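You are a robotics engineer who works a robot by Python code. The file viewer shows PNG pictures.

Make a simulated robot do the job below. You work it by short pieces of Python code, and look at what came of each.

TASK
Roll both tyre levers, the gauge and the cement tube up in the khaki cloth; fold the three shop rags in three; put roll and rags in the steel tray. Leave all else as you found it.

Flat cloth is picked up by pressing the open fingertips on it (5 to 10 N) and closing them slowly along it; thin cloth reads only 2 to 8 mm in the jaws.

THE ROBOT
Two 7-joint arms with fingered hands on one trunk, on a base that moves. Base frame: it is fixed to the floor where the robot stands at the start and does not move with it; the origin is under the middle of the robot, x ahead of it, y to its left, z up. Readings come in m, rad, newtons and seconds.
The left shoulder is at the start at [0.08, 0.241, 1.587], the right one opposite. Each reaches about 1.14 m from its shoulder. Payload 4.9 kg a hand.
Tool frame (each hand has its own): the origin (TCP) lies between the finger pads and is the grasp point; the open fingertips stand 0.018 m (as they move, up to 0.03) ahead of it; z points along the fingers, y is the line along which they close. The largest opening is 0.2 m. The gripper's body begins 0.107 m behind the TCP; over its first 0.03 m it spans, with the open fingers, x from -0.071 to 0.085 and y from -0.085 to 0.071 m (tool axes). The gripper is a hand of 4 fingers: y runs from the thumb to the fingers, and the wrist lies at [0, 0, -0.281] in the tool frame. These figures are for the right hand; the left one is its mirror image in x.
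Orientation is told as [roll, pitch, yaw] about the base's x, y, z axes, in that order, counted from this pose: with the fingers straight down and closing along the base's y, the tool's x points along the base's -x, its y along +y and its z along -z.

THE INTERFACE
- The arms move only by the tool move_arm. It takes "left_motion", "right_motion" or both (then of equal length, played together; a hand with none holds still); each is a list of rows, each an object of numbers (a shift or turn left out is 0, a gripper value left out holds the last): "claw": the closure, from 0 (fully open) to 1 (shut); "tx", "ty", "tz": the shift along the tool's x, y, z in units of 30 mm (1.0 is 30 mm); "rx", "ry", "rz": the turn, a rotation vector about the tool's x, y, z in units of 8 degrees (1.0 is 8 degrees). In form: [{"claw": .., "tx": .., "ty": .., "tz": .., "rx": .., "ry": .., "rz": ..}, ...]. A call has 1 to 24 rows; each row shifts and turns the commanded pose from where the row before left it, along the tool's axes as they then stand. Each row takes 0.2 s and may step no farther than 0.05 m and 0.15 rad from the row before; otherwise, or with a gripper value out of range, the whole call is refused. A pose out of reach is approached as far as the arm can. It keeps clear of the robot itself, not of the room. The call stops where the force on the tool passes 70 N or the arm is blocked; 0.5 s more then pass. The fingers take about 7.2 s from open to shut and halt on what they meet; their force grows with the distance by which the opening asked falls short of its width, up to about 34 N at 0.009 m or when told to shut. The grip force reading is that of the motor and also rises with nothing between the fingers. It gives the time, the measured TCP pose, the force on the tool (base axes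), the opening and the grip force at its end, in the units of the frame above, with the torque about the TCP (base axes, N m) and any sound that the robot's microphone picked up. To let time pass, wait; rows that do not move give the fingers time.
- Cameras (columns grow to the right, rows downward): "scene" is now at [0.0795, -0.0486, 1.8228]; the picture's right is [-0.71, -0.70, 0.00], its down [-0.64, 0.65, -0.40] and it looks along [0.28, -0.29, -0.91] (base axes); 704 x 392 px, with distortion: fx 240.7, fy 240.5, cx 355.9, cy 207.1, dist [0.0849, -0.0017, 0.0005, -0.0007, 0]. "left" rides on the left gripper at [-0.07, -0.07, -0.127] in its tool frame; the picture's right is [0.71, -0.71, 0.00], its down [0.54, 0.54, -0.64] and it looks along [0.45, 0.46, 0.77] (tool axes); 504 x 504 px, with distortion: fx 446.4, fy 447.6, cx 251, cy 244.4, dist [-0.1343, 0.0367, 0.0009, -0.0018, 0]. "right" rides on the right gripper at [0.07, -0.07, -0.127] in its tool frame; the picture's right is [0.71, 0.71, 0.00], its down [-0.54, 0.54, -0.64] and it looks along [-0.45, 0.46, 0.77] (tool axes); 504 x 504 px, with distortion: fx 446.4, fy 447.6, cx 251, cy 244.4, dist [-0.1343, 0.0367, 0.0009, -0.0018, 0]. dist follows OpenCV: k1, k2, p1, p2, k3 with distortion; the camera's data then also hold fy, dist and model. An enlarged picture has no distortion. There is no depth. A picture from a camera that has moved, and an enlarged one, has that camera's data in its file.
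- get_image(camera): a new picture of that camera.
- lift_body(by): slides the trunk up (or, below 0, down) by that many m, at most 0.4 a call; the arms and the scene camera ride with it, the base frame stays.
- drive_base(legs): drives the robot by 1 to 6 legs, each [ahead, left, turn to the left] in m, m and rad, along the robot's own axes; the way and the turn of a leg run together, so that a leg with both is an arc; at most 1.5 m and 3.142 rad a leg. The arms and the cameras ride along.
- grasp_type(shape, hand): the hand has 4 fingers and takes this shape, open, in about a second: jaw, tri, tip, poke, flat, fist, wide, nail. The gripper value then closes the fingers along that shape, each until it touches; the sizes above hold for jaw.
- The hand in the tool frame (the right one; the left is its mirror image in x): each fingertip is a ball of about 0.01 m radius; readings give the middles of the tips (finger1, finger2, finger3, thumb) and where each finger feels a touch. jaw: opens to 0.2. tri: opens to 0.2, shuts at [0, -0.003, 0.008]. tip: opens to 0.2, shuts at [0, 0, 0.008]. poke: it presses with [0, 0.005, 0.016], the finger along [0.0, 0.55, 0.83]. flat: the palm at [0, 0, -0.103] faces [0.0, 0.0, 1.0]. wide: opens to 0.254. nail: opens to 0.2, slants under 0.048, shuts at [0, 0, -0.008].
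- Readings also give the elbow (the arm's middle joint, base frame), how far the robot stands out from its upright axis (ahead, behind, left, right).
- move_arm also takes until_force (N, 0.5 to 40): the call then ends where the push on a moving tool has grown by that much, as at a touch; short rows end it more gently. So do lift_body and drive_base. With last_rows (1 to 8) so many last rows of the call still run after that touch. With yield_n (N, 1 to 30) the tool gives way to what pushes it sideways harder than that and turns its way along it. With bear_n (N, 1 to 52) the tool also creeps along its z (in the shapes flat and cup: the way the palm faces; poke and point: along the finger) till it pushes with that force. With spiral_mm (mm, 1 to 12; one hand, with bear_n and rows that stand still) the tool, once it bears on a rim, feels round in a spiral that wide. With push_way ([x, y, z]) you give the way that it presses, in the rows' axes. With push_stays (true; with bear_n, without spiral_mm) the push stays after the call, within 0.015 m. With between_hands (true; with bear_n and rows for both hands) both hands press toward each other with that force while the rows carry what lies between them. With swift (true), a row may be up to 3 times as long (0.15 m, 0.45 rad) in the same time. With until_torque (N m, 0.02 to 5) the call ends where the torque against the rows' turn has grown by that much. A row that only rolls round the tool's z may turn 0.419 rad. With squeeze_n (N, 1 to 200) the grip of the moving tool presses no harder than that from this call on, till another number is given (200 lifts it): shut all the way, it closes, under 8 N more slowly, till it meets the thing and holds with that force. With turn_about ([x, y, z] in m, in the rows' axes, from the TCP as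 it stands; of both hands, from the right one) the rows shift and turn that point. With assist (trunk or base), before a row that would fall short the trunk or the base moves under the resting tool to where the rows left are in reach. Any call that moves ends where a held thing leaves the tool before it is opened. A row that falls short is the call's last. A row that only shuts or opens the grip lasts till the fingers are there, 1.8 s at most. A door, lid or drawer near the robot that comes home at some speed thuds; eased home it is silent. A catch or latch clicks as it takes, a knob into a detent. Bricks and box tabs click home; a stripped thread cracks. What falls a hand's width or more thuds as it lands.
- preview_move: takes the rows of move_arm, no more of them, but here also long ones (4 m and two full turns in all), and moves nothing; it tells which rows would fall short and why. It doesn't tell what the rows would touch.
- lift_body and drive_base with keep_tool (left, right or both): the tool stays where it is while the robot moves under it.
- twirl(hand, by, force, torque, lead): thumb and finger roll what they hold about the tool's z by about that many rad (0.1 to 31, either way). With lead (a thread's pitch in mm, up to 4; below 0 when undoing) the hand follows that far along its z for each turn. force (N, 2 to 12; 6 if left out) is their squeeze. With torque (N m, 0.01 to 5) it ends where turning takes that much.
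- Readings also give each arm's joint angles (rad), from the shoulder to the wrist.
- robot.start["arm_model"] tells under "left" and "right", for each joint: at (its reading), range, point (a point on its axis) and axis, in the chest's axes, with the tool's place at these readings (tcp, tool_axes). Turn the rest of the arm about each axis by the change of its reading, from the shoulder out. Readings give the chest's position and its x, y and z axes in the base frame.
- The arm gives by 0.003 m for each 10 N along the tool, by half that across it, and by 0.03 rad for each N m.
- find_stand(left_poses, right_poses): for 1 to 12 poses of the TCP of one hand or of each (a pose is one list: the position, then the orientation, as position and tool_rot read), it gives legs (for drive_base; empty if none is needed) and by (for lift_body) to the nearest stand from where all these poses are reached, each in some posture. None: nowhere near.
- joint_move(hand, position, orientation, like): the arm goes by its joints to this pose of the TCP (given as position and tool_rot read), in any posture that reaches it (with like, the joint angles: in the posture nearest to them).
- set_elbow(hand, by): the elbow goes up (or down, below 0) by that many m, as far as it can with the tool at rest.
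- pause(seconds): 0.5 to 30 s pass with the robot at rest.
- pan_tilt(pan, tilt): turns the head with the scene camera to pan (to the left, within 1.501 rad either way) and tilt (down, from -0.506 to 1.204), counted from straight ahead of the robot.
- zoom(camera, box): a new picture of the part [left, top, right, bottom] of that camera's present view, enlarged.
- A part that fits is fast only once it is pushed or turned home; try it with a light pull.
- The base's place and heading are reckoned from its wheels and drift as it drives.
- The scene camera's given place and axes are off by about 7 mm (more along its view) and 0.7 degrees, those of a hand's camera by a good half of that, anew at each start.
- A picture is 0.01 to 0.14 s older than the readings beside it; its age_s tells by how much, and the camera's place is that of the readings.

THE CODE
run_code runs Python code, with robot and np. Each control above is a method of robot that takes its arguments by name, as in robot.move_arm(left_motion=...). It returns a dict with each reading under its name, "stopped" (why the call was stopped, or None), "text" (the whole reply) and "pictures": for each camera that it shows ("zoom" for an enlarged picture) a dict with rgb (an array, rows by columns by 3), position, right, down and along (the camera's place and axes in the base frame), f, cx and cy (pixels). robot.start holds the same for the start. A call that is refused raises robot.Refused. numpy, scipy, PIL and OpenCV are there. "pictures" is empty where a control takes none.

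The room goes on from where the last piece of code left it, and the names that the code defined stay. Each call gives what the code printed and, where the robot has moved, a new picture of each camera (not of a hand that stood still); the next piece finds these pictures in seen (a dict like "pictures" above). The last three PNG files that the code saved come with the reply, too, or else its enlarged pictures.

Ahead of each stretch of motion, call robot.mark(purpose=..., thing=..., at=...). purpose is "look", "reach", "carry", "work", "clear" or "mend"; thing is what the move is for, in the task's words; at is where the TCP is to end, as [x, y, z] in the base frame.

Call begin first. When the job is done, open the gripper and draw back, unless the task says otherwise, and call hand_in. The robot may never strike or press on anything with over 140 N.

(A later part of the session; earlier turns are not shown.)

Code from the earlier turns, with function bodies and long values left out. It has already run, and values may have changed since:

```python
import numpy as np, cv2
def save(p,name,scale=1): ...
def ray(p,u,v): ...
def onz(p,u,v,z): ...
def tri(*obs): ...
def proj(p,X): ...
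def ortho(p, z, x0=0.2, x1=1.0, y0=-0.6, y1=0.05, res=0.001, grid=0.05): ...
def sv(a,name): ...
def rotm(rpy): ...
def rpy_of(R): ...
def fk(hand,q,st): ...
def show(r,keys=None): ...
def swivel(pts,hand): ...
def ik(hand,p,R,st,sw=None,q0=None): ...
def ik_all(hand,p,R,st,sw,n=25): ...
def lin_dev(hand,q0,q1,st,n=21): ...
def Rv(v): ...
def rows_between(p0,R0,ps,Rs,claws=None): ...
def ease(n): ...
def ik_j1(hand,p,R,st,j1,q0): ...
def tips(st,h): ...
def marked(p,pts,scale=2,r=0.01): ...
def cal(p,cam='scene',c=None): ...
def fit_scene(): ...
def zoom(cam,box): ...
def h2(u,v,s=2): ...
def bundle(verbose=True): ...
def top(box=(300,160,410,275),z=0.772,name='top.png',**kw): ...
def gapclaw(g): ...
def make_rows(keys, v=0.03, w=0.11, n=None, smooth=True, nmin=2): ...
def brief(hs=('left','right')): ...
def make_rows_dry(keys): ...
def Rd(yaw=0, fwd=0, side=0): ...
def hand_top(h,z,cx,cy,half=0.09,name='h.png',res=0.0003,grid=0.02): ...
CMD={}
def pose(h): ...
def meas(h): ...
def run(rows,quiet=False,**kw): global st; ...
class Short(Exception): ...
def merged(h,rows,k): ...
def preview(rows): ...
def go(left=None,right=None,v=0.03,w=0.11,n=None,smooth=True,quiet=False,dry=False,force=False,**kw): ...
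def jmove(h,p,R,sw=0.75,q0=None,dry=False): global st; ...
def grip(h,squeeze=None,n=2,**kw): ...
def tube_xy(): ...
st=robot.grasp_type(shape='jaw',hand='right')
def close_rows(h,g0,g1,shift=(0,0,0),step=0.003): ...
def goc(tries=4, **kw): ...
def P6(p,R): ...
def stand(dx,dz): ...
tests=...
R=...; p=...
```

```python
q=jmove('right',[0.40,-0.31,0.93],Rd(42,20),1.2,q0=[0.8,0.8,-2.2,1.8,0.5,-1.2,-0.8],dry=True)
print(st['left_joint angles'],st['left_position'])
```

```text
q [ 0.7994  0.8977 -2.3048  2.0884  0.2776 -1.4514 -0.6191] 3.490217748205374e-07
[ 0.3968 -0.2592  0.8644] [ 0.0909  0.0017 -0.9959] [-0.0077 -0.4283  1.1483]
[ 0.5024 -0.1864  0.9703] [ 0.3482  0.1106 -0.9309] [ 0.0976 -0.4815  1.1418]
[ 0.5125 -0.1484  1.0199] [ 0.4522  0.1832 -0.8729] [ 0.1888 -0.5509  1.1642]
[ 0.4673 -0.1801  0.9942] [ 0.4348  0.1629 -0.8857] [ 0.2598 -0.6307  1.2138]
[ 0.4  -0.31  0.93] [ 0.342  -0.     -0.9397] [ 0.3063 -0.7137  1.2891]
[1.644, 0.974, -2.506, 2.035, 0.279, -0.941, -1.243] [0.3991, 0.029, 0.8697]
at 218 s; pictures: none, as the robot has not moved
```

```python
robot.mark(purpose='reach',thing='khaki cloth',at=[0.32,-0.31,0.86])
st=robot.drive_base(legs=[[-0.08,0,0]]);CMD.clear();brief()
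jmove('right',[0.32,-0.31,0.93],Rd(42,25),1.15,q0=[0.8,0.8,-2.2,1.8,0.5,-1.2,-0.8])
st=robot.lift_body(by=-0.07);CMD.clear();brief()
show(st,['robot','chest'])
```

```text
left p [0.3163, 0.0284, 0.87] rot [-0.164, 0.33, 2.421] F [-2.3, -0.4, -3.1] gap 0.0694 gf 0.0 q [ 1.64  0.97 -2.51  2.03  0.28 -0.94 -1.24]
right p [0.3161, -0.2613, 0.8636] rot [0.051, -0.073, -0.613] F [-0.4, 1.2, -1.9] gap 0.0986 gf 0.1 q [ 0.51 -0.24 -0.94  1.81 -0.23 -1.58 -0.56]
t 219.8 stopped None []
q [ 0.8299  0.8632 -2.3466  2.0913  0.1451 -1.47   -0.6102] 4.150956221553854e-07
right p [0.3204, -0.3103, 0.93] rot [-0.305, -0.319, 0.78] F [-0.6, 3.1, 0.2] gap 0.0986 gf 0.1 q [ 0.8   0.87 -2.35  2.1   0.14 -1.49 -0.58]
t 224.6 stopped None []
left p [0.3179, 0.0284, 0.8003] rot [-0.162, 0.328, 2.419] F [-1.9, -0.1, -2.6] gap 0.0694 gf 0.1 q [ 1.65  0.98 -2.51  2.04  0.28 -0.94 -1.24]
right p [0.32, -0.3104, 0.8608] rot [-0.305, -0.319, 0.78] F [0.0, 1.3, 0.4] gap 0.0986 gf 0.0 q [ 0.8   0.87 -2.35  2.1   0.14 -1.49 -0.58]
t 226.1 stopped None []
robot x, y, heading [-0.1079, -0.2656, 0.003]
chest position [-0.1058, -0.2614, 1.5171]
chest axes [[1.0, 0.0034, -0.0024], [-0.0034, 1.0, -0.001], [0.0024, 0.001, 1.0]]
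at 226 s; pictures: scene, right, left
```

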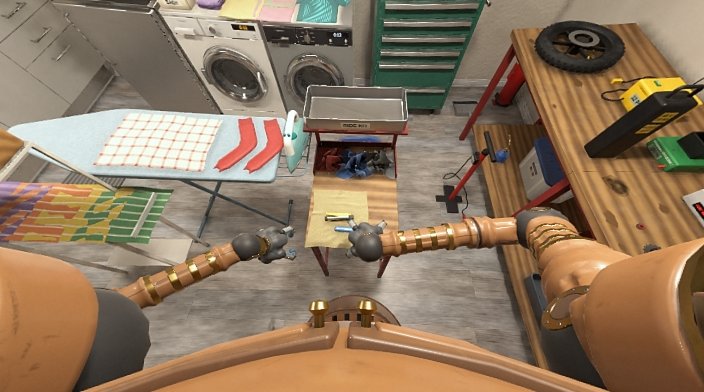

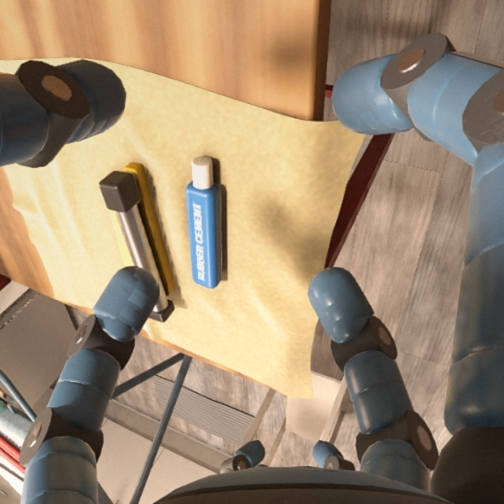

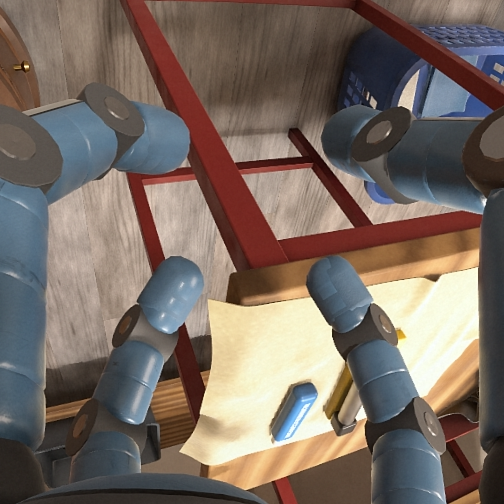

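```python
def top(box=(296,138,412,256),z=0.772,name='top.png',**kw):
    p=zoom('scene',box)
    a=dict(x0=0.26,x1=0.9,y0=-0.54,y1=-0.02,res=0.0006);a.update(kw)
    if name: sv(ortho(p,z,**a),name)
    return p
T0=top()
Rp=hand_top('right',0.774,0.39,-0.2,half=0.16,res=0.0004,grid=0.02)
Lp=hand_top('left',0.774,0.39,-0.2,half=0.16,res=0.0004,grid=0.02,name='l.png')
```

```text
at 226 s; pictures: top.png, h.png, l.png
```

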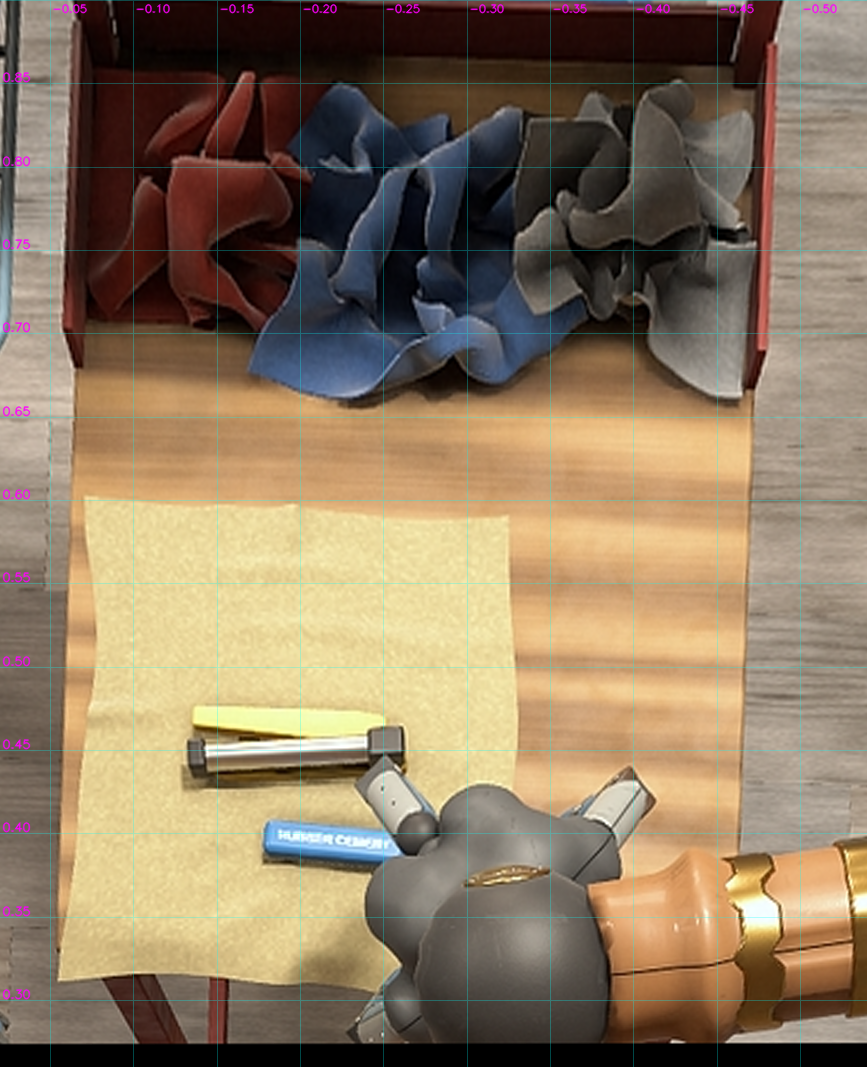

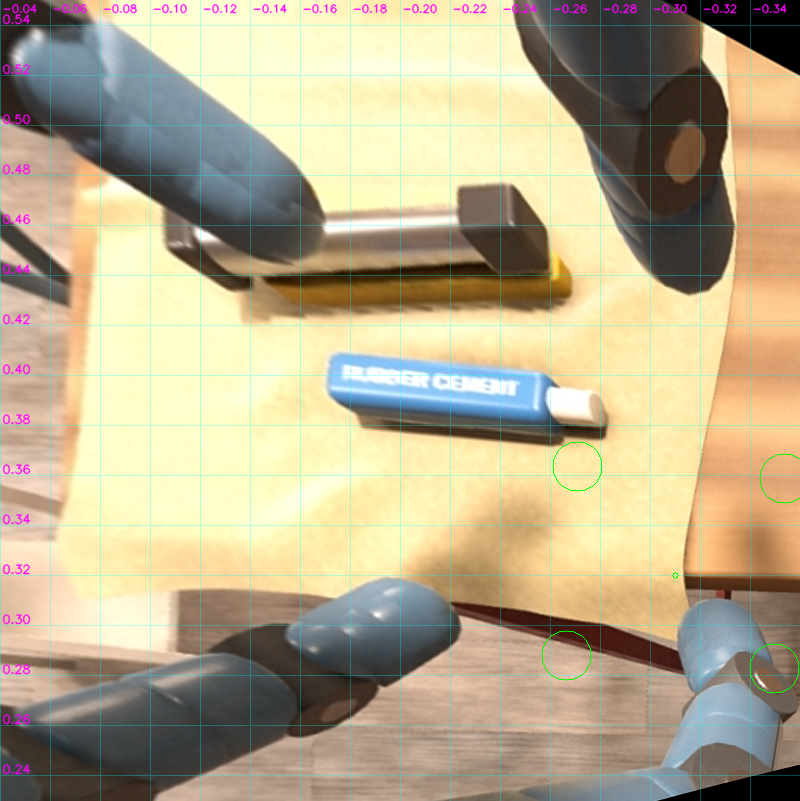

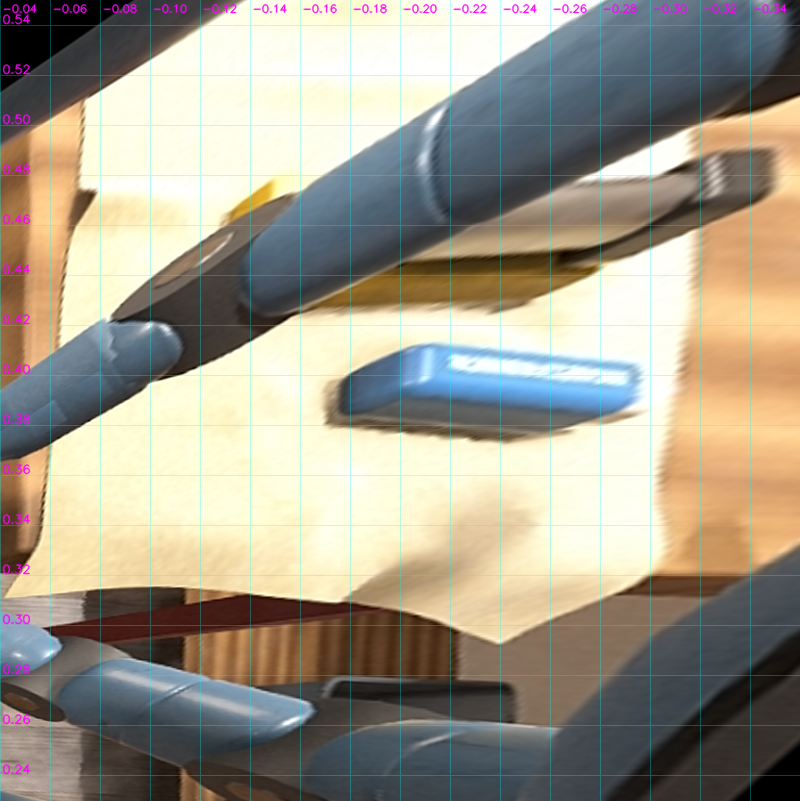

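```python
zl=zoom('left',(150,250,330,500));save(zl,'l.png',2)
zr=zoom('right',(250,90,400,420));save(zr,'r.png',2)
```

```text
at 226 s; pictures: l.png, r.png
```

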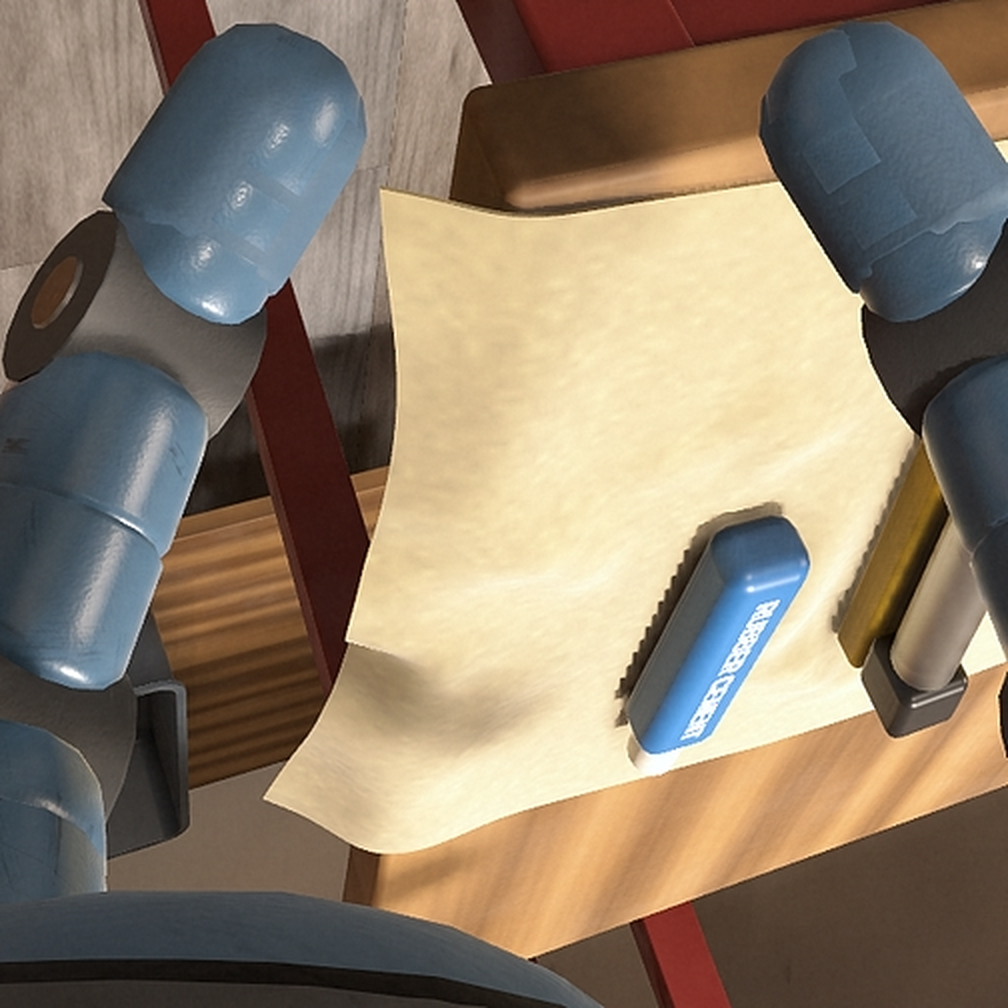

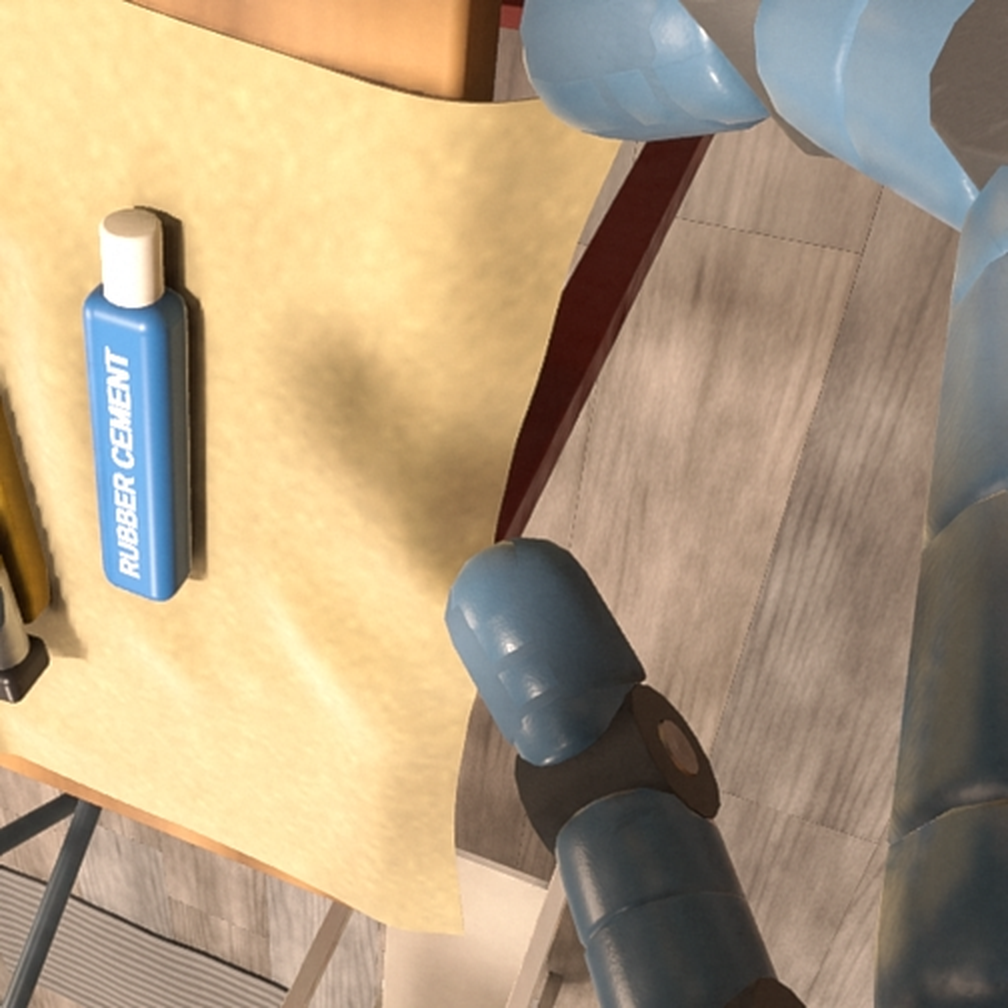

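```python
print('NL corner',tri((zl,*h2(382,188)),(zr,*h2(463,934))))
print('table NL top',onz(zl,*h2(505,200),0.770),'table edge R',onz(zr,*h2(468,60),0.770))
def tip_off(R,g,side):
    # mean place (base axes, from the TCP) of the pair of jaw tips lying toward 'side' (a base vector)
    r=g/2+0.0095;T=np.array([[r,0,.008],[0,r,.008],[-r,0,.008],[0,-r,.008]])@R.T
    return T[np.argsort(-(T@np.array(side)))[:2]].mean(0)
def byL(x,y,z,R,g,claw=None):
    return (np.array([x,y,z])-tip_off(R,g,[-1,0,-0.3]),R,gapclaw(g) if claw is None else claw)
RL=Rv([0,0,np.radians(-2-5)])@Rd(135,42);RR=Rv([0,0,np.radians(-2+5)])@Rd(45,42)
xl,yl,xr,yr=0.329,-0.097,0.320,-0.268
KL=[byL(xl-0.04,yl+0.05,0.80,RL,0.066),byL(xl-0.036,yl,0.785,RL,0.066),byL(xl-0.034,yl,0.748,RL,0.066),byL(xl-0.016,yl,0.746,RL,0.066)]
KR=[byL(xr-0.04,yr-0.01,0.81,RR,0.08),byL(xr-0.044,yr,0.785,RR,0.07),byL(xr-0.042,yr,0.746,RR,0.07),byL(xr-0.018,yr,0.743,RR,0.07)]
go(left=KL,right=KR,v=0.018,dry=True)
```

```text
NL corner (array([ 0.3138, -0.0547,  0.7642]), [0.0008, 0.0008])
table NL top [ 0.3309 -0.056   0.77  ] table edge R [ 0.3201 -0.3185  0.77  ]
rows 13 left hand would fall short: row 2, 3, 4, 5, 6, 8, 9, 10, 11 (row 2: joint 1, 3 at its end (1 is at the shoulder); short by 0.007 m and 0.035 rad; another posture of the arm reaches the last pose; with assist the robot looks for a place from which the rows are in reach)
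left fingertips at the last pose, as now bent (base frame): [[0.316, -0.065, 0.744], [0.308, -0.128, 0.744], [0.355, -0.134, 0.786], [0.362, -0.071, 0.786]]
right fingertips at the last pose, as now bent (base frame): [[0.296, -0.309, 0.735], [0.292, -0.226, 0.735], [0.354, -0.223, 0.791], [0.358, -0.306, 0.791]]
at 226 s; pictures: scene
```

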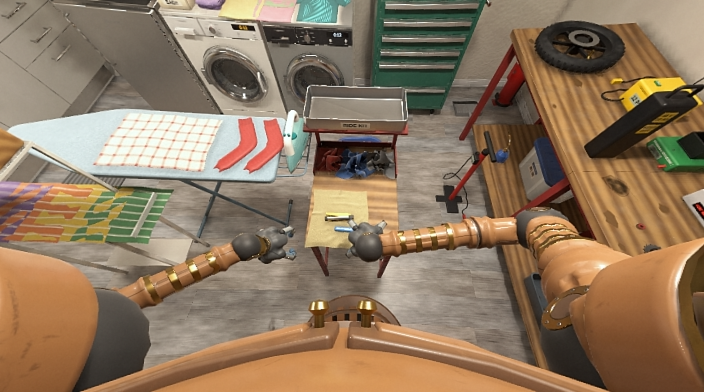

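```python
for dx in(0,-0.04):
  for k in(KL[1],KL[3]):
    for sw in(0.6,0.9,1.2,1.5):
        q,e,pts=ik('left',k[0],k[1],stand(dx,0),sw,[1.0,0.7,-2.2,1.9,0.0,-1.2,-0.6]);print(dx,sw,np.round(q,2),round(e,3),np.round(pts[3],2))
print(swivel(fk('left',st['left_joint angles'],st)[2],'left'))
go(left=[(KL[0][0]+[0.01,-0.03,0.01],Rd(135,25)),KL[1],KL[2],KL[3]],right=KR,v=0.018,dry=True)
```

```text
0 0.6 [ 1.24  0.85 -2.56  2.04 -0.19 -1.2  -0.9 ] 0.083 [0.09 0.27 1.19]
0 0.9 [ 1.22  0.86 -2.56  2.04 -0.18 -1.21 -0.88] 0.083 [0.1  0.27 1.2 ]
0 1.2 [ 1.19  0.87 -2.56  2.04 -0.18 -1.21 -0.85] 0.083 [0.11 0.27 1.2 ]
0 1.5 [ 1.17  0.89 -2.56  2.04 -0.18 -1.22 -0.83] 0.083 [0.12 0.27 1.21]
0 0.6 [ 1.28  0.79 -2.56  1.9  -0.24 -1.08 -0.93] 0.072 [0.07 0.26 1.18]
0 0.9 [ 1.26  0.8  -2.56  1.9  -0.24 -1.09 -0.9 ] 0.072 [0.08 0.26 1.18]
0 1.2 [ 1.23  0.81 -2.56  1.9  -0.23 -1.09 -0.87] 0.072 [0.09 0.26 1.18]
0 1.5 [ 1.21  0.83 -2.56  1.9  -0.23 -1.1  -0.85] 0.072 [0.1  0.26 1.19]
-0.04 0.6 [ 1.35  0.81 -2.56  1.99 -0.25 -1.09 -0.98] 0.045 [0.02 0.27 1.18]
-0.04 0.9 [ 1.31  0.83 -2.56  1.99 -0.25 -1.1  -0.93] 0.044 [0.03 0.27 1.19]
-0.04 1.2 [ 1.27  0.85 -2.56  1.99 -0.25 -1.11 -0.89] 0.044 [0.04 0.28 1.2 ]
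-0.04 1.5 [ 1.23  0.88 -2.56  1.99 -0.25 -1.12 -0.85] 0.044 [0.06 0.28 1.2 ]
-0.04 0.6 [ 1.4   0.74 -2.56  1.86 -0.31 -0.97 -0.99] 0.032 [-0.    0.25  1.16]
-0.04 0.9 [ 1.35  0.77 -2.56  1.86 -0.31 -0.99 -0.94] 0.031 [0.01 0.26 1.17]
-0.04 1.2 [ 1.29  0.79 -2.56  1.86 -0.31 -1.   -0.88] 0.03 [0.03 0.26 1.18]
-0.04 1.5 [ 1.24  0.82 -2.56  1.86 -0.31 -1.02 -0.83] 0.031 [0.05 0.26 1.19]
1.406304977875123
rows 14 left hand would fall short: row 8, 9, 10, 11, 12 (row 8: joint 3 at its end (1 is at the shoulder); short by 0.009 m and 0.087 rad; another posture of the arm reaches the last pose; with assist the robot looks for a place from which the rows are in reach)
left fingertips at the last pose, as now bent (base frame): [[0.316, -0.065, 0.744], [0.308, -0.128, 0.743], [0.355, -0.134, 0.786], [0.363, -0.071, 0.786]]
right fingertips at the last pose, as now bent (base frame): [[0.296, -0.309, 0.735], [0.292, -0.226, 0.735], [0.354, -0.223, 0.791], [0.358, -0.306, 0.791]]
at 226 s; pictures: scene
```

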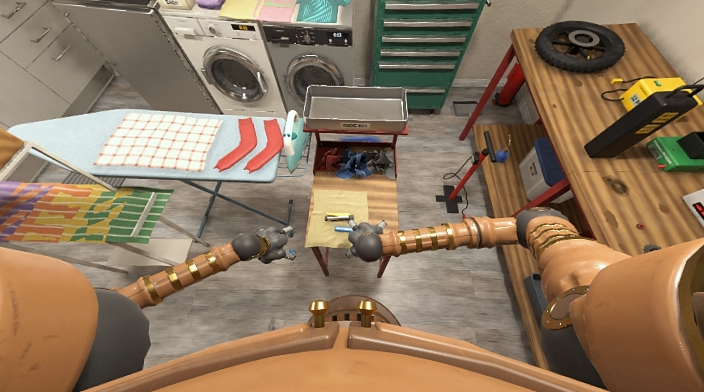

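```python
robot.mark(purpose='reach',thing='khaki cloth',at=[0.25,-0.27,0.86])
st=robot.drive_base(legs=[[-0.07,0.04,0]]);CMD.clear();brief();show(st,['robot'])
T0=top(box=(300,130,420,245))
KL=[([0.28,-0.02,0.815],Rd(135,28)),byL(xl-0.036,yl,0.785,RL,0.066),byL(xl-0.034,yl,0.748,RL,0.066),byL(xl-0.016,yl,0.746,RL,0.066)]
go(left=KL,right=KR,v=0.018,dry=True)
```

```text
left p [0.2478, 0.0711, 0.7996] rot [-0.162, 0.33, 2.423] F [-1.8, -0.4, -3.1] gap 0.0694 gf 0.0 q [ 1.65  0.98 -2.51  2.04  0.28 -0.94 -1.24]
right p [0.2506, -0.2675, 0.8609] rot [-0.307, -0.319, 0.784] F [0.3, 0.9, 0.3] gap 0.0986 gf 0.0 q [ 0.8   0.87 -2.35  2.1   0.14 -1.49 -0.58]
t 227.7 stopped None []
robot x, y, heading [-0.1789, -0.2205, 0.007]
rows 16 left hand would fall short: row 13 (row 13: joint 3 at its end (1 is at the shoulder); short by 0.011 m and 0.0 rad; another posture of the arm reaches the last pose; with assist the robot looks for a place from which the rows are in reach)
left fingertips at the last pose, as now bent (base frame): [[0.316, -0.065, 0.744], [0.309, -0.128, 0.744], [0.356, -0.134, 0.787], [0.363, -0.071, 0.787]]
right fingertips at the last pose, as now bent (base frame): [[0.297, -0.31, 0.736], [0.293, -0.227, 0.736], [0.355, -0.224, 0.792], [0.359, -0.307, 0.791]]
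at 228 s; pictures: scene, right, left, top.png
```

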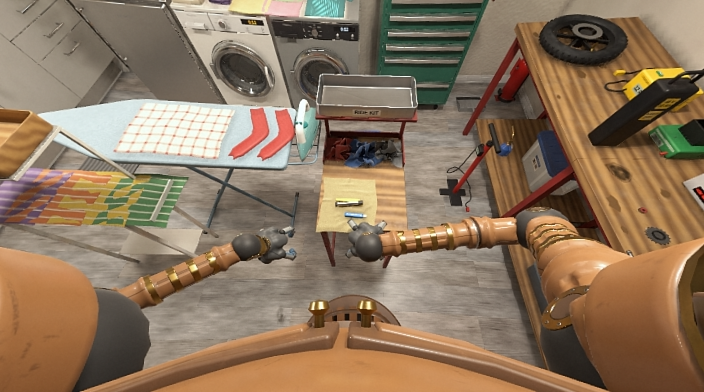

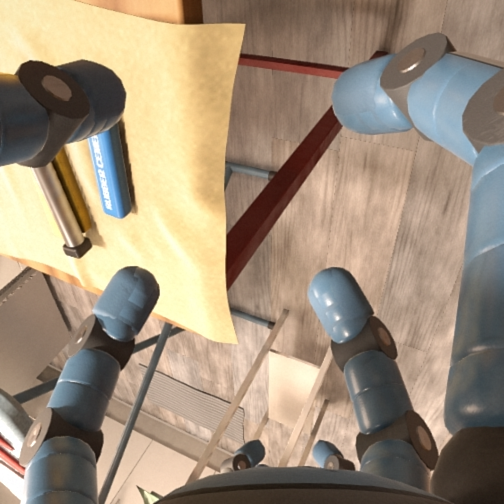

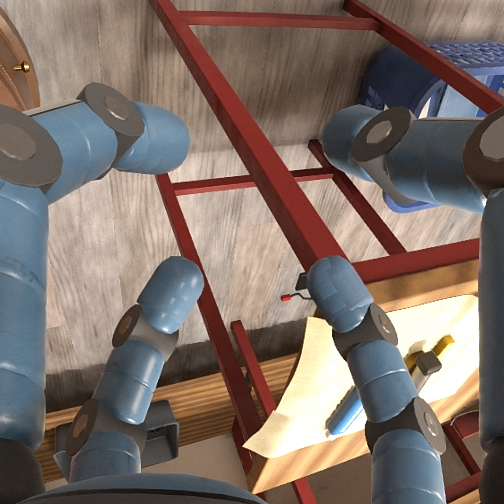

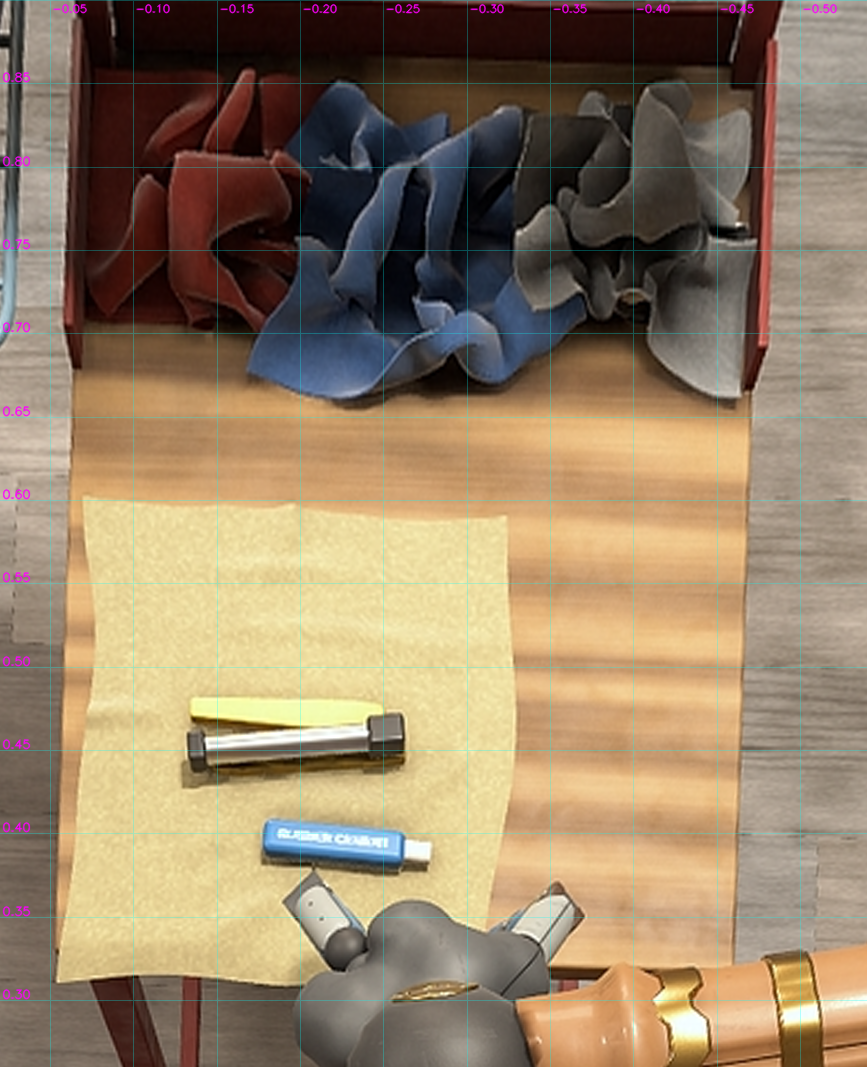

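```python
def byF(x,y,z,R,g,claw=None):
    return (np.array([x,y,z])-tip_off(R,g,[1,0,0]),R,gapclaw(g) if claw is None else claw)
Rq=Rd(44,-15);g=0.075
robot.mark(purpose='mend',thing='gauge',at=[0.40,-0.2,0.81])
go(right=[([0.36,-0.23,0.87],Rd(44,5)),byF(0.478,-0.195,0.825,Rq,g),byF(0.482,-0.195,0.7945,Rq,g),byF(0.455,-0.195,0.7945,Rq,g),byF(0.430,-0.197,0.793,Rq,g)],v=0.025)
T0=top(box=(300,130,420,245),x1=0.65)
```

```text
right p [0.4012, -0.1976, 0.8087] rot [0.182, 0.185, 0.785] F [2.2, 0.0, 0.6] gap 0.0756 gf 0.1 q [ 0.28  0.88 -1.66  1.18  1.17 -1.4  -1.35]
t 230.9 stopped None ["right joints allow a turn about the tool's z of: [4.712, -1.571]"]
at 231 s; pictures: scene, right, top.png
```

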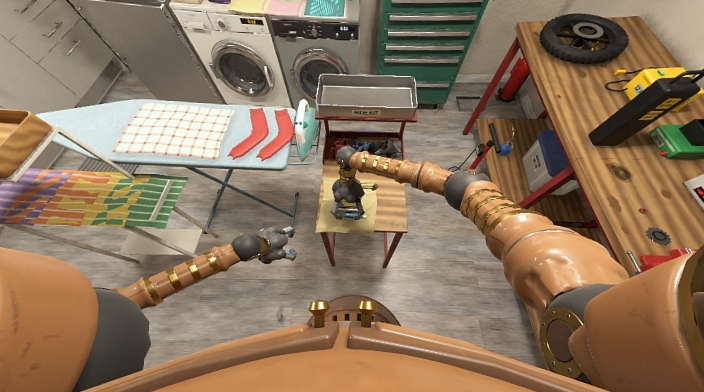

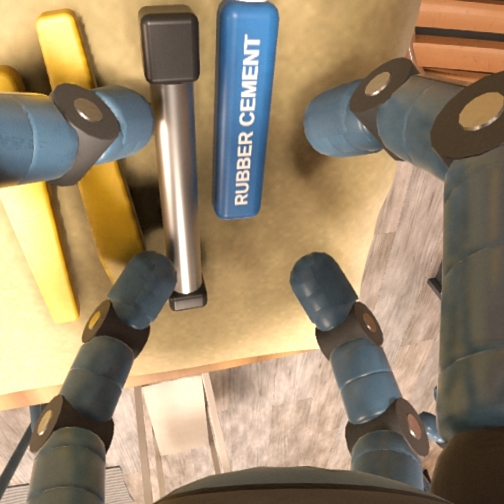

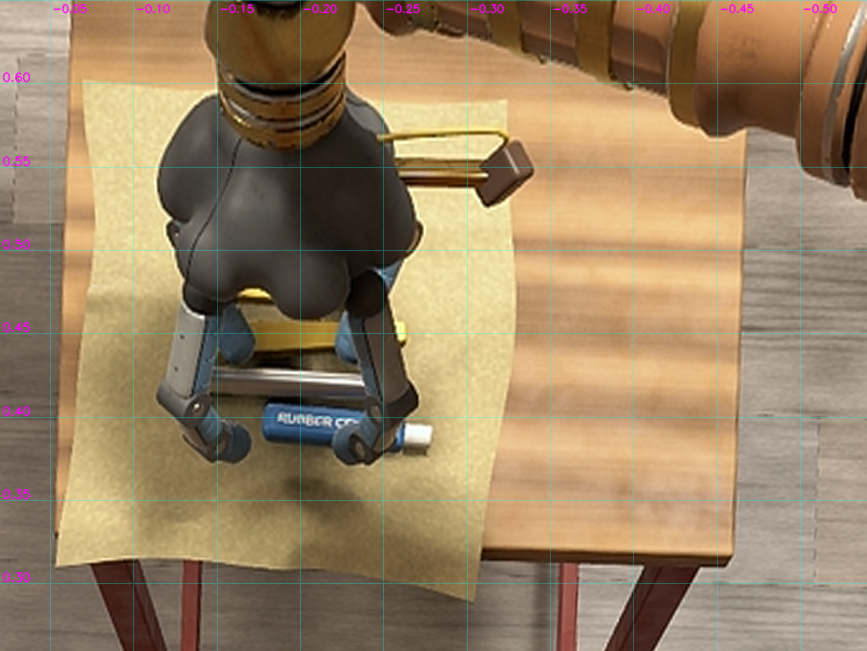

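```python
Rp=cal(seen['right'],'right')
for n,uv in(('L2 left end',(66,320)),('L2 right',(5,68)),('L1 right',(57,12)),('L1 left',(130,275)),('gauge r',(168,45)),('gauge l',(188,298))):print(n,onz(Rp,*uv,0.781))
robot.mark(purpose='mend',thing='tyre levers',at=[0.435,-0.197,0.80])
goc(right=[byF(0.445,-0.197,0.803,Rq,g),byF(0.50,-0.195,0.805,Rq,g),byF(0.508,-0.195,0.7855,Rq,g)],v=0.018)
goc(right=[byF(0.467,-0.195,0.785,Rq,g)],v=0.007)
T0=top(box=(300,130,420,245),x1=0.65)
```

```text
L2 left end [ 0.4744 -0.1399  0.781 ]
L2 right [ 0.4628 -0.2528  0.781 ]
L1 right [ 0.4435 -0.2668  0.781 ]
L1 left [ 0.441  -0.1598  0.781 ]
gauge r [ 0.4122 -0.2533  0.781 ]
gauge l [ 0.4177 -0.1386  0.781 ]
right p [0.478, -0.1938, 0.8016] rot [0.185, 0.189, 0.787] F [-1.1, -0.1, 0.1] gap 0.0756 gf 0.1 q [ 0.07  0.93 -1.52  0.8   1.25 -1.36 -1.58]
t 233.1 stopped None ["right joints allow a turn about the tool's z of: [4.712, -1.396]"]
right p [0.4368, -0.1937, 0.8015] rot [0.183, 0.187, 0.785] F [2.2, 1.1, 1.3] gap 0.0758 gf 0.0 q [ 0.18  0.9  -1.6   1.01  1.21 -1.37 -1.45]
t 234.8 stopped None ["right joints allow a turn about the tool's z of: [4.712, -1.571]"]
at 235 s; pictures: scene, right, top.png
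```

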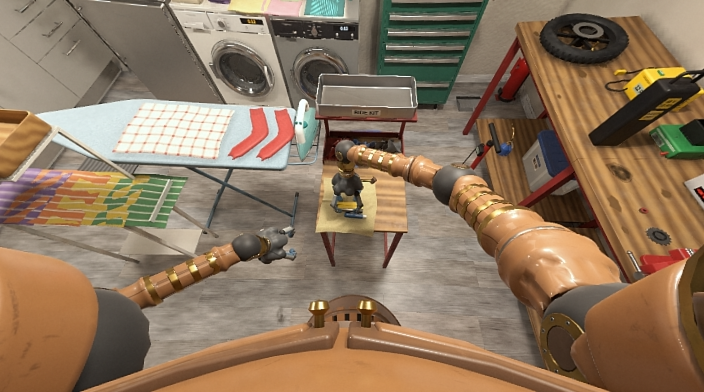

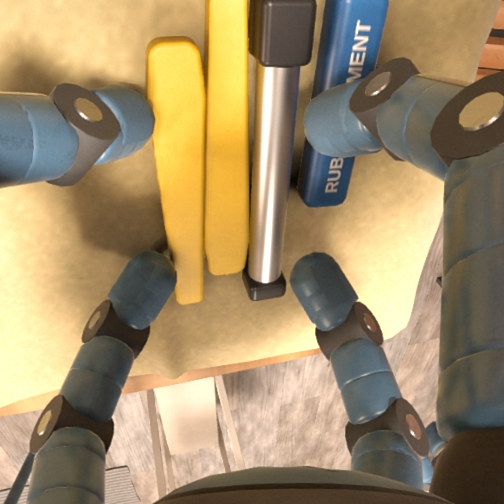

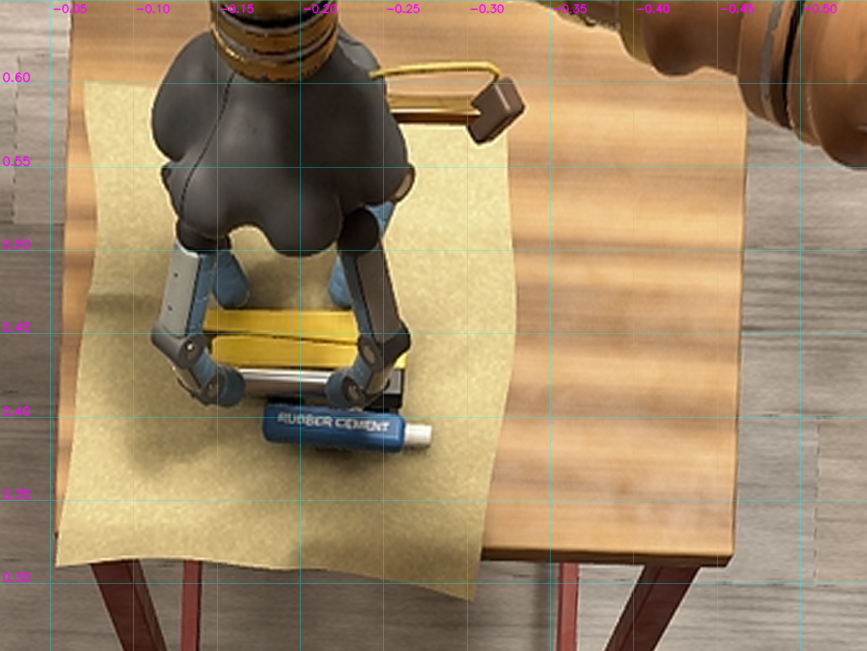

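```python
RL=Rv([0,0,np.radians(-2-3)])@Rd(135,41);RR=Rv([0,0,np.radians(-2+5)])@Rd(45,41)
xl,yl,xr,yr=0.328,-0.095,0.319,-0.266
robot.mark(purpose='reach',thing='khaki cloth',at=[0.32,-0.266,0.77])
KL=[([0.26,0.05,0.805],Rd(137,22,-3)),([0.29,-0.03,0.82],Rd(135,28)),byL(xl-0.034,yl,0.785,RL,0.066),byL(xl-0.031,yl,0.748,RL,0.066),byL(xl-0.017,yl,0.747,RL,0.066)]
KR=[([0.435,-0.2,0.835],None),([0.35,-0.255,0.85],Rd(46,22)),byL(xr-0.042,yr,0.785,RR,0.07),byL(xr-0.040,yr,0.745,RR,0.07),byL(xr-0.02,yr,0.744,RR,0.07)]
go(left=KL,right=KR,v=0.016,w=0.1)
print(tips(st,'left'),tips(st,'right'))
```

```text
left p [0.328, -0.0954, 0.7719] rot [-0.557, 0.484, 2.129] F [-3.0, -1.5, -2.4] gap 0.0655 gf 0.0 q [ 1.25  0.73 -2.53  1.82 -0.36 -1.04 -0.85]
right p [0.3177, -0.264, 0.7701] rot [-0.548, -0.484, 0.974] F [-1.1, 1.6, 1.1] gap 0.0691 gf 0.1 q [ 0.75  0.78 -2.44  1.77 -0.24 -1.28 -0.5 ]
t 240.0 stopped None ["left joints allow a turn about the tool's z of: [2.443, -4.014]", "right joints allow a turn about the tool's z of: [4.014, -2.967]"]
[[ 0.3135 -0.0634  0.7457]
 [ 0.3068 -0.1243  0.7461]
 [ 0.3531 -0.1277  0.7856]
 [ 0.3584 -0.0682  0.7855]] [[ 0.3009 -0.2958  0.7431]
 [ 0.2976 -0.2326  0.7426]
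 [ 0.3452 -0.2304  0.7857]
 [ 0.347  -0.2933  0.7847]]
at 240 s; pictures: scene, right, left
```

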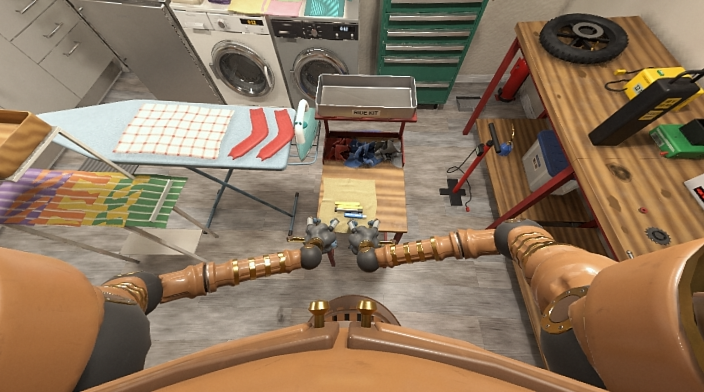

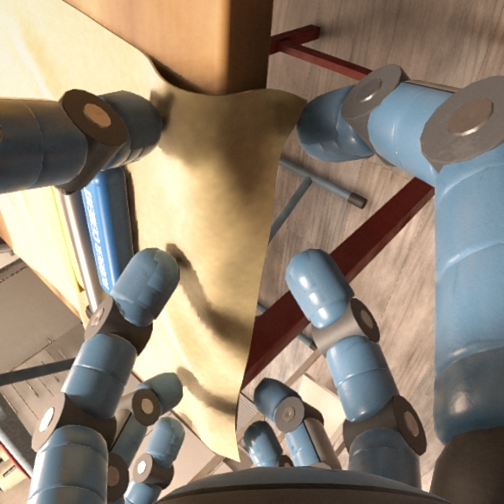

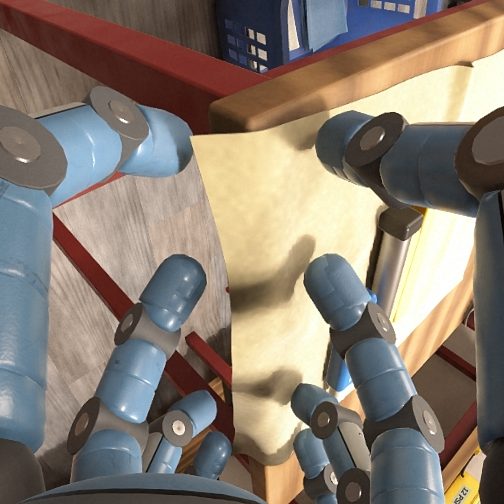

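```python
zr=zoom('right',(120,30,400,330));sv(marked(zr,tips(st,'right'),1.5),'r.png')
zl=zoom('left',(110,60,380,340));sv(marked(zl,tips(st,'left'),1.5),'l.png')
```

```text
at 240 s; pictures: r.png, l.png
```

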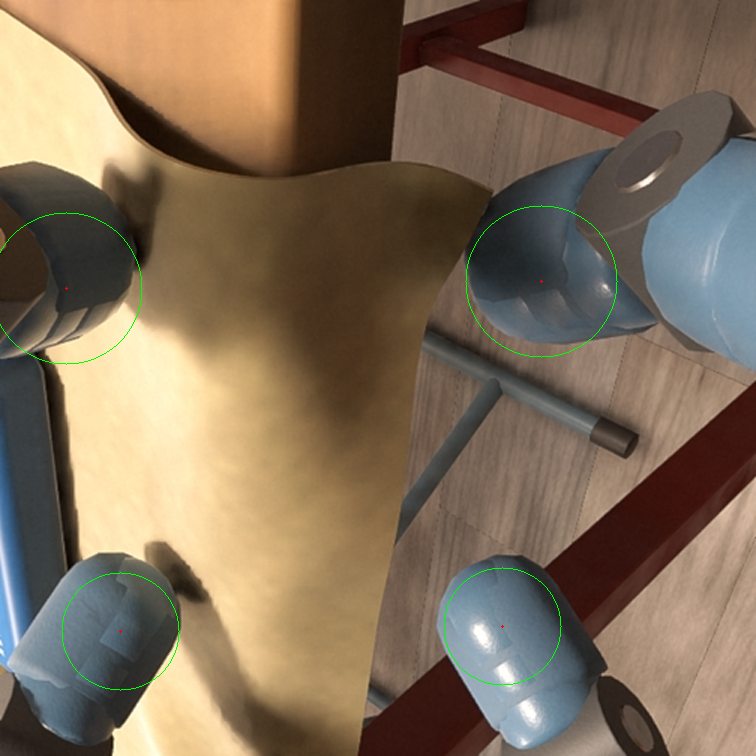

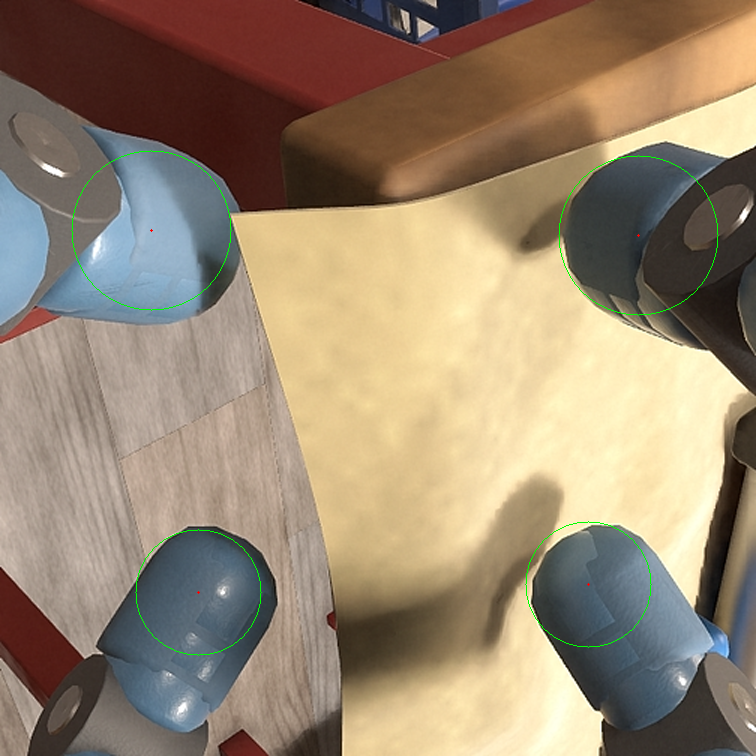

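```python
RL=Rv([0,0,np.radians(-1.5)])@Rd(135,41)
robot.mark(purpose='work',thing='khaki cloth',at=[0.32,-0.095,0.767])
goc(left=[([0.333,-0.095,0.7705],RL),([0.333,-0.095,0.7662],None),([0.333,-0.095,0.7660],None),([0.321,-0.095,0.7660],None)],v=0.003,smooth=False)
goc(left=[([0.321,-0.095,0.771],None),([0.3335,-0.095,0.7715],None)],right=[([0.319,-0.264,0.772],None),([0.323,-0.264,0.775],Rv([0,0,np.radians(-1)])@Rd(45,41))],v=0.004)
print(tips(st,'left'),tips(st,'right'))
zr=zoom('right',(120,30,400,330));sv(marked(zr,tips(st,'right'),1.5),'r.png')
zl=zoom('left',(110,60,380,340));sv(marked(zl,tips(st,'left'),1.5),'l.png')
```

```text
left p [0.3218, -0.0941, 0.7666] rot [-0.553, 0.492, 2.187] F [1.8, -0.3, 1.6] gap 0.066 gf 0.0 q [ 1.27  0.7  -2.55  1.81 -0.39 -1.08 -0.8 ]
t 242.4 stopped None ['left_touch: [-, -, [0.0424, 0.0054, 0.0201], -]', "left joints allow a turn about the tool's z of: [2.618, -3.84]"]
left p [0.3337, -0.0932, 0.7712] rot [-0.552, 0.483, 2.187] F [-1.2, -1.2, -3.1] gap 0.0653 gf 0.2 q [ 1.26  0.7  -2.51  1.81 -0.36 -1.08 -0.84]
right p [0.3224, -0.2623, 0.7748] rot [-0.552, -0.485, 0.906] F [-1.1, 1.8, 0.8] gap 0.0691 gf 0.1 q [ 0.75  0.75 -2.4   1.76 -0.23 -1.33 -0.5 ]
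t 243.9 stopped None ["left joints allow a turn about the tool's z of: [2.618, -4.014]", "right joints allow a turn about the tool's z of: [4.014, -2.967]"]
[[ 0.3173 -0.0621  0.745 ]
 [ 0.314  -0.1232  0.7455]
 [ 0.3604 -0.1245  0.7856]
 [ 0.363  -0.0645  0.7846]] [[ 0.3035 -0.2929  0.7478]
 [ 0.3046 -0.2296  0.7472]
 [ 0.3522 -0.2306  0.7905]
 [ 0.3495 -0.2935  0.7895]]
at 244 s; pictures: scene, right, left, r.png, l.png
```

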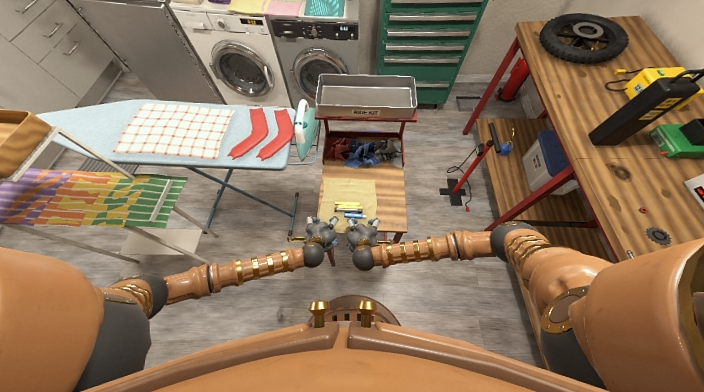

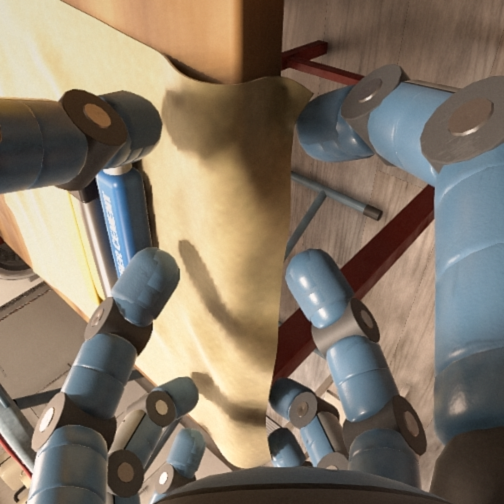

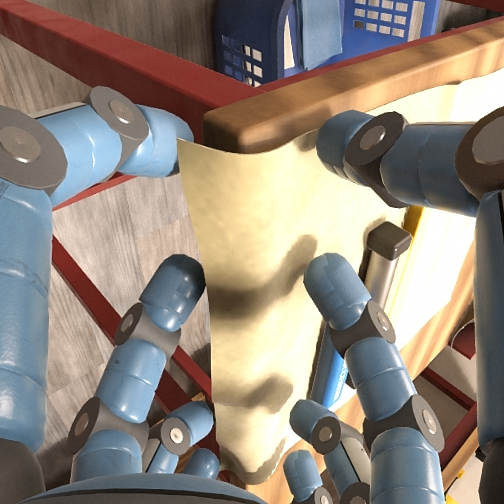

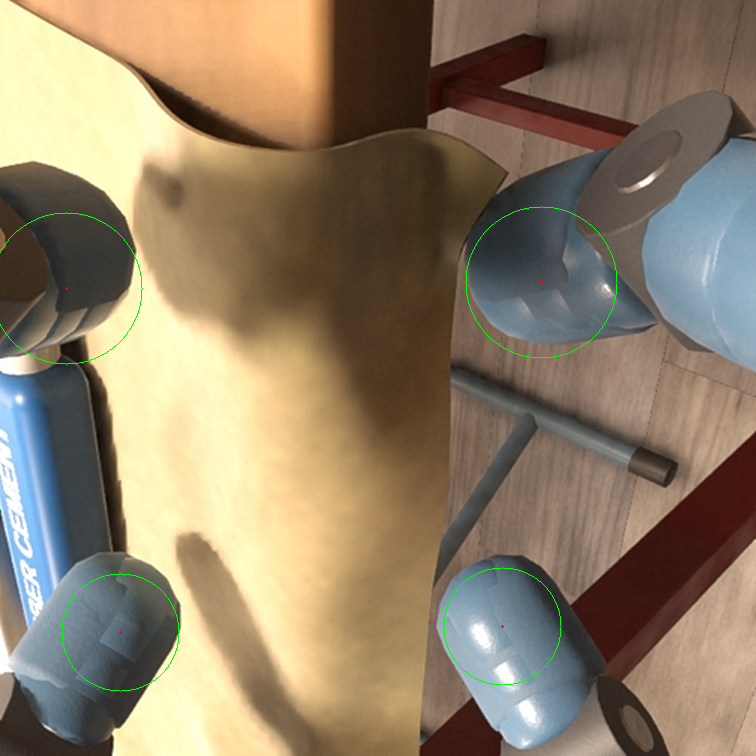

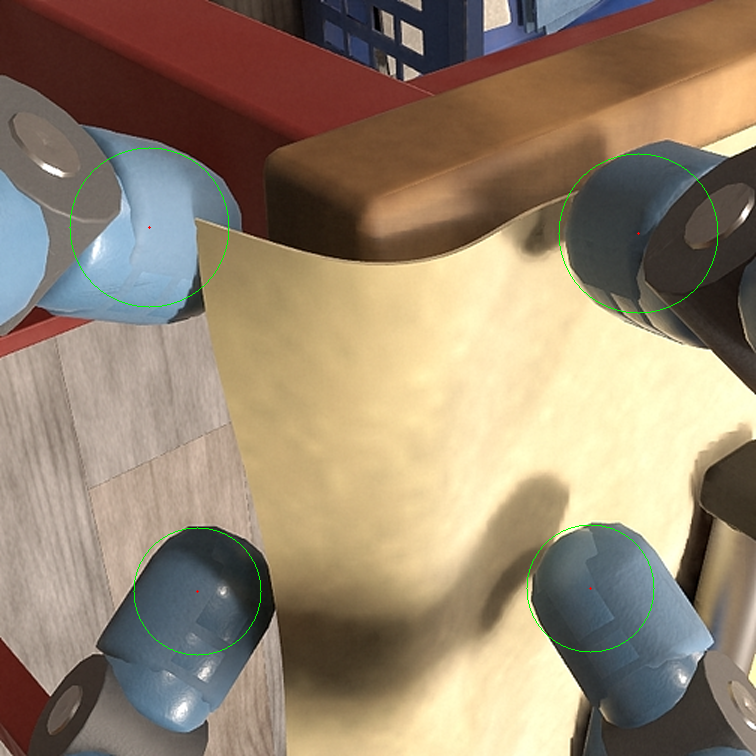

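```python
RR=Rv([0,0,np.radians(-1)])@Rd(45,41)
robot.mark(purpose='work',thing='khaki cloth',at=[0.33,-0.266,0.79])
goc(left=[byL(0.3163,-0.093,0.763,RL,0.056),byL(0.319,-0.093,0.776,RL,0.042),byL(0.328,-0.093,0.783,RL,0.026)],
    right=[byL(0.308,-0.264,0.763,RR,0.058),byL(0.311,-0.266,0.776,RR,0.043),byL(0.320,-0.268,0.783,RR,0.026)],v=0.004)
zr=zoom('right',(120,60,380,320));sv(marked(zr,tips(st,'right'),1.5),'r.png')
zl=zoom('left',(110,60,380,330));sv(marked(zl,tips(st,'left'),1.5),'l.png')
```

```text
left p [0.3349, -0.0936, 0.7992] rot [-0.552, 0.483, 2.187] F [-3.5, 0.8, -3.3] gap 0.0329 gf 8.6 q [ 1.26  0.73 -2.5   1.89 -0.32 -1.13 -0.87]
right p [0.3264, -0.2671, 0.7988] rot [-0.55, -0.483, 0.906] F [-3.3, 1.5, 0.8] gap 0.0302 gf 1.9 q [ 0.77  0.78 -2.4   1.83 -0.21 -1.37 -0.52]
t 246.4 stopped None ["left joints allow a turn about the tool's z of: [2.618, -4.014]", "right joints allow a turn about the tool's z of: [4.014, -2.967]"]
at 247 s; pictures: scene, right, left, r.png, l.png
```

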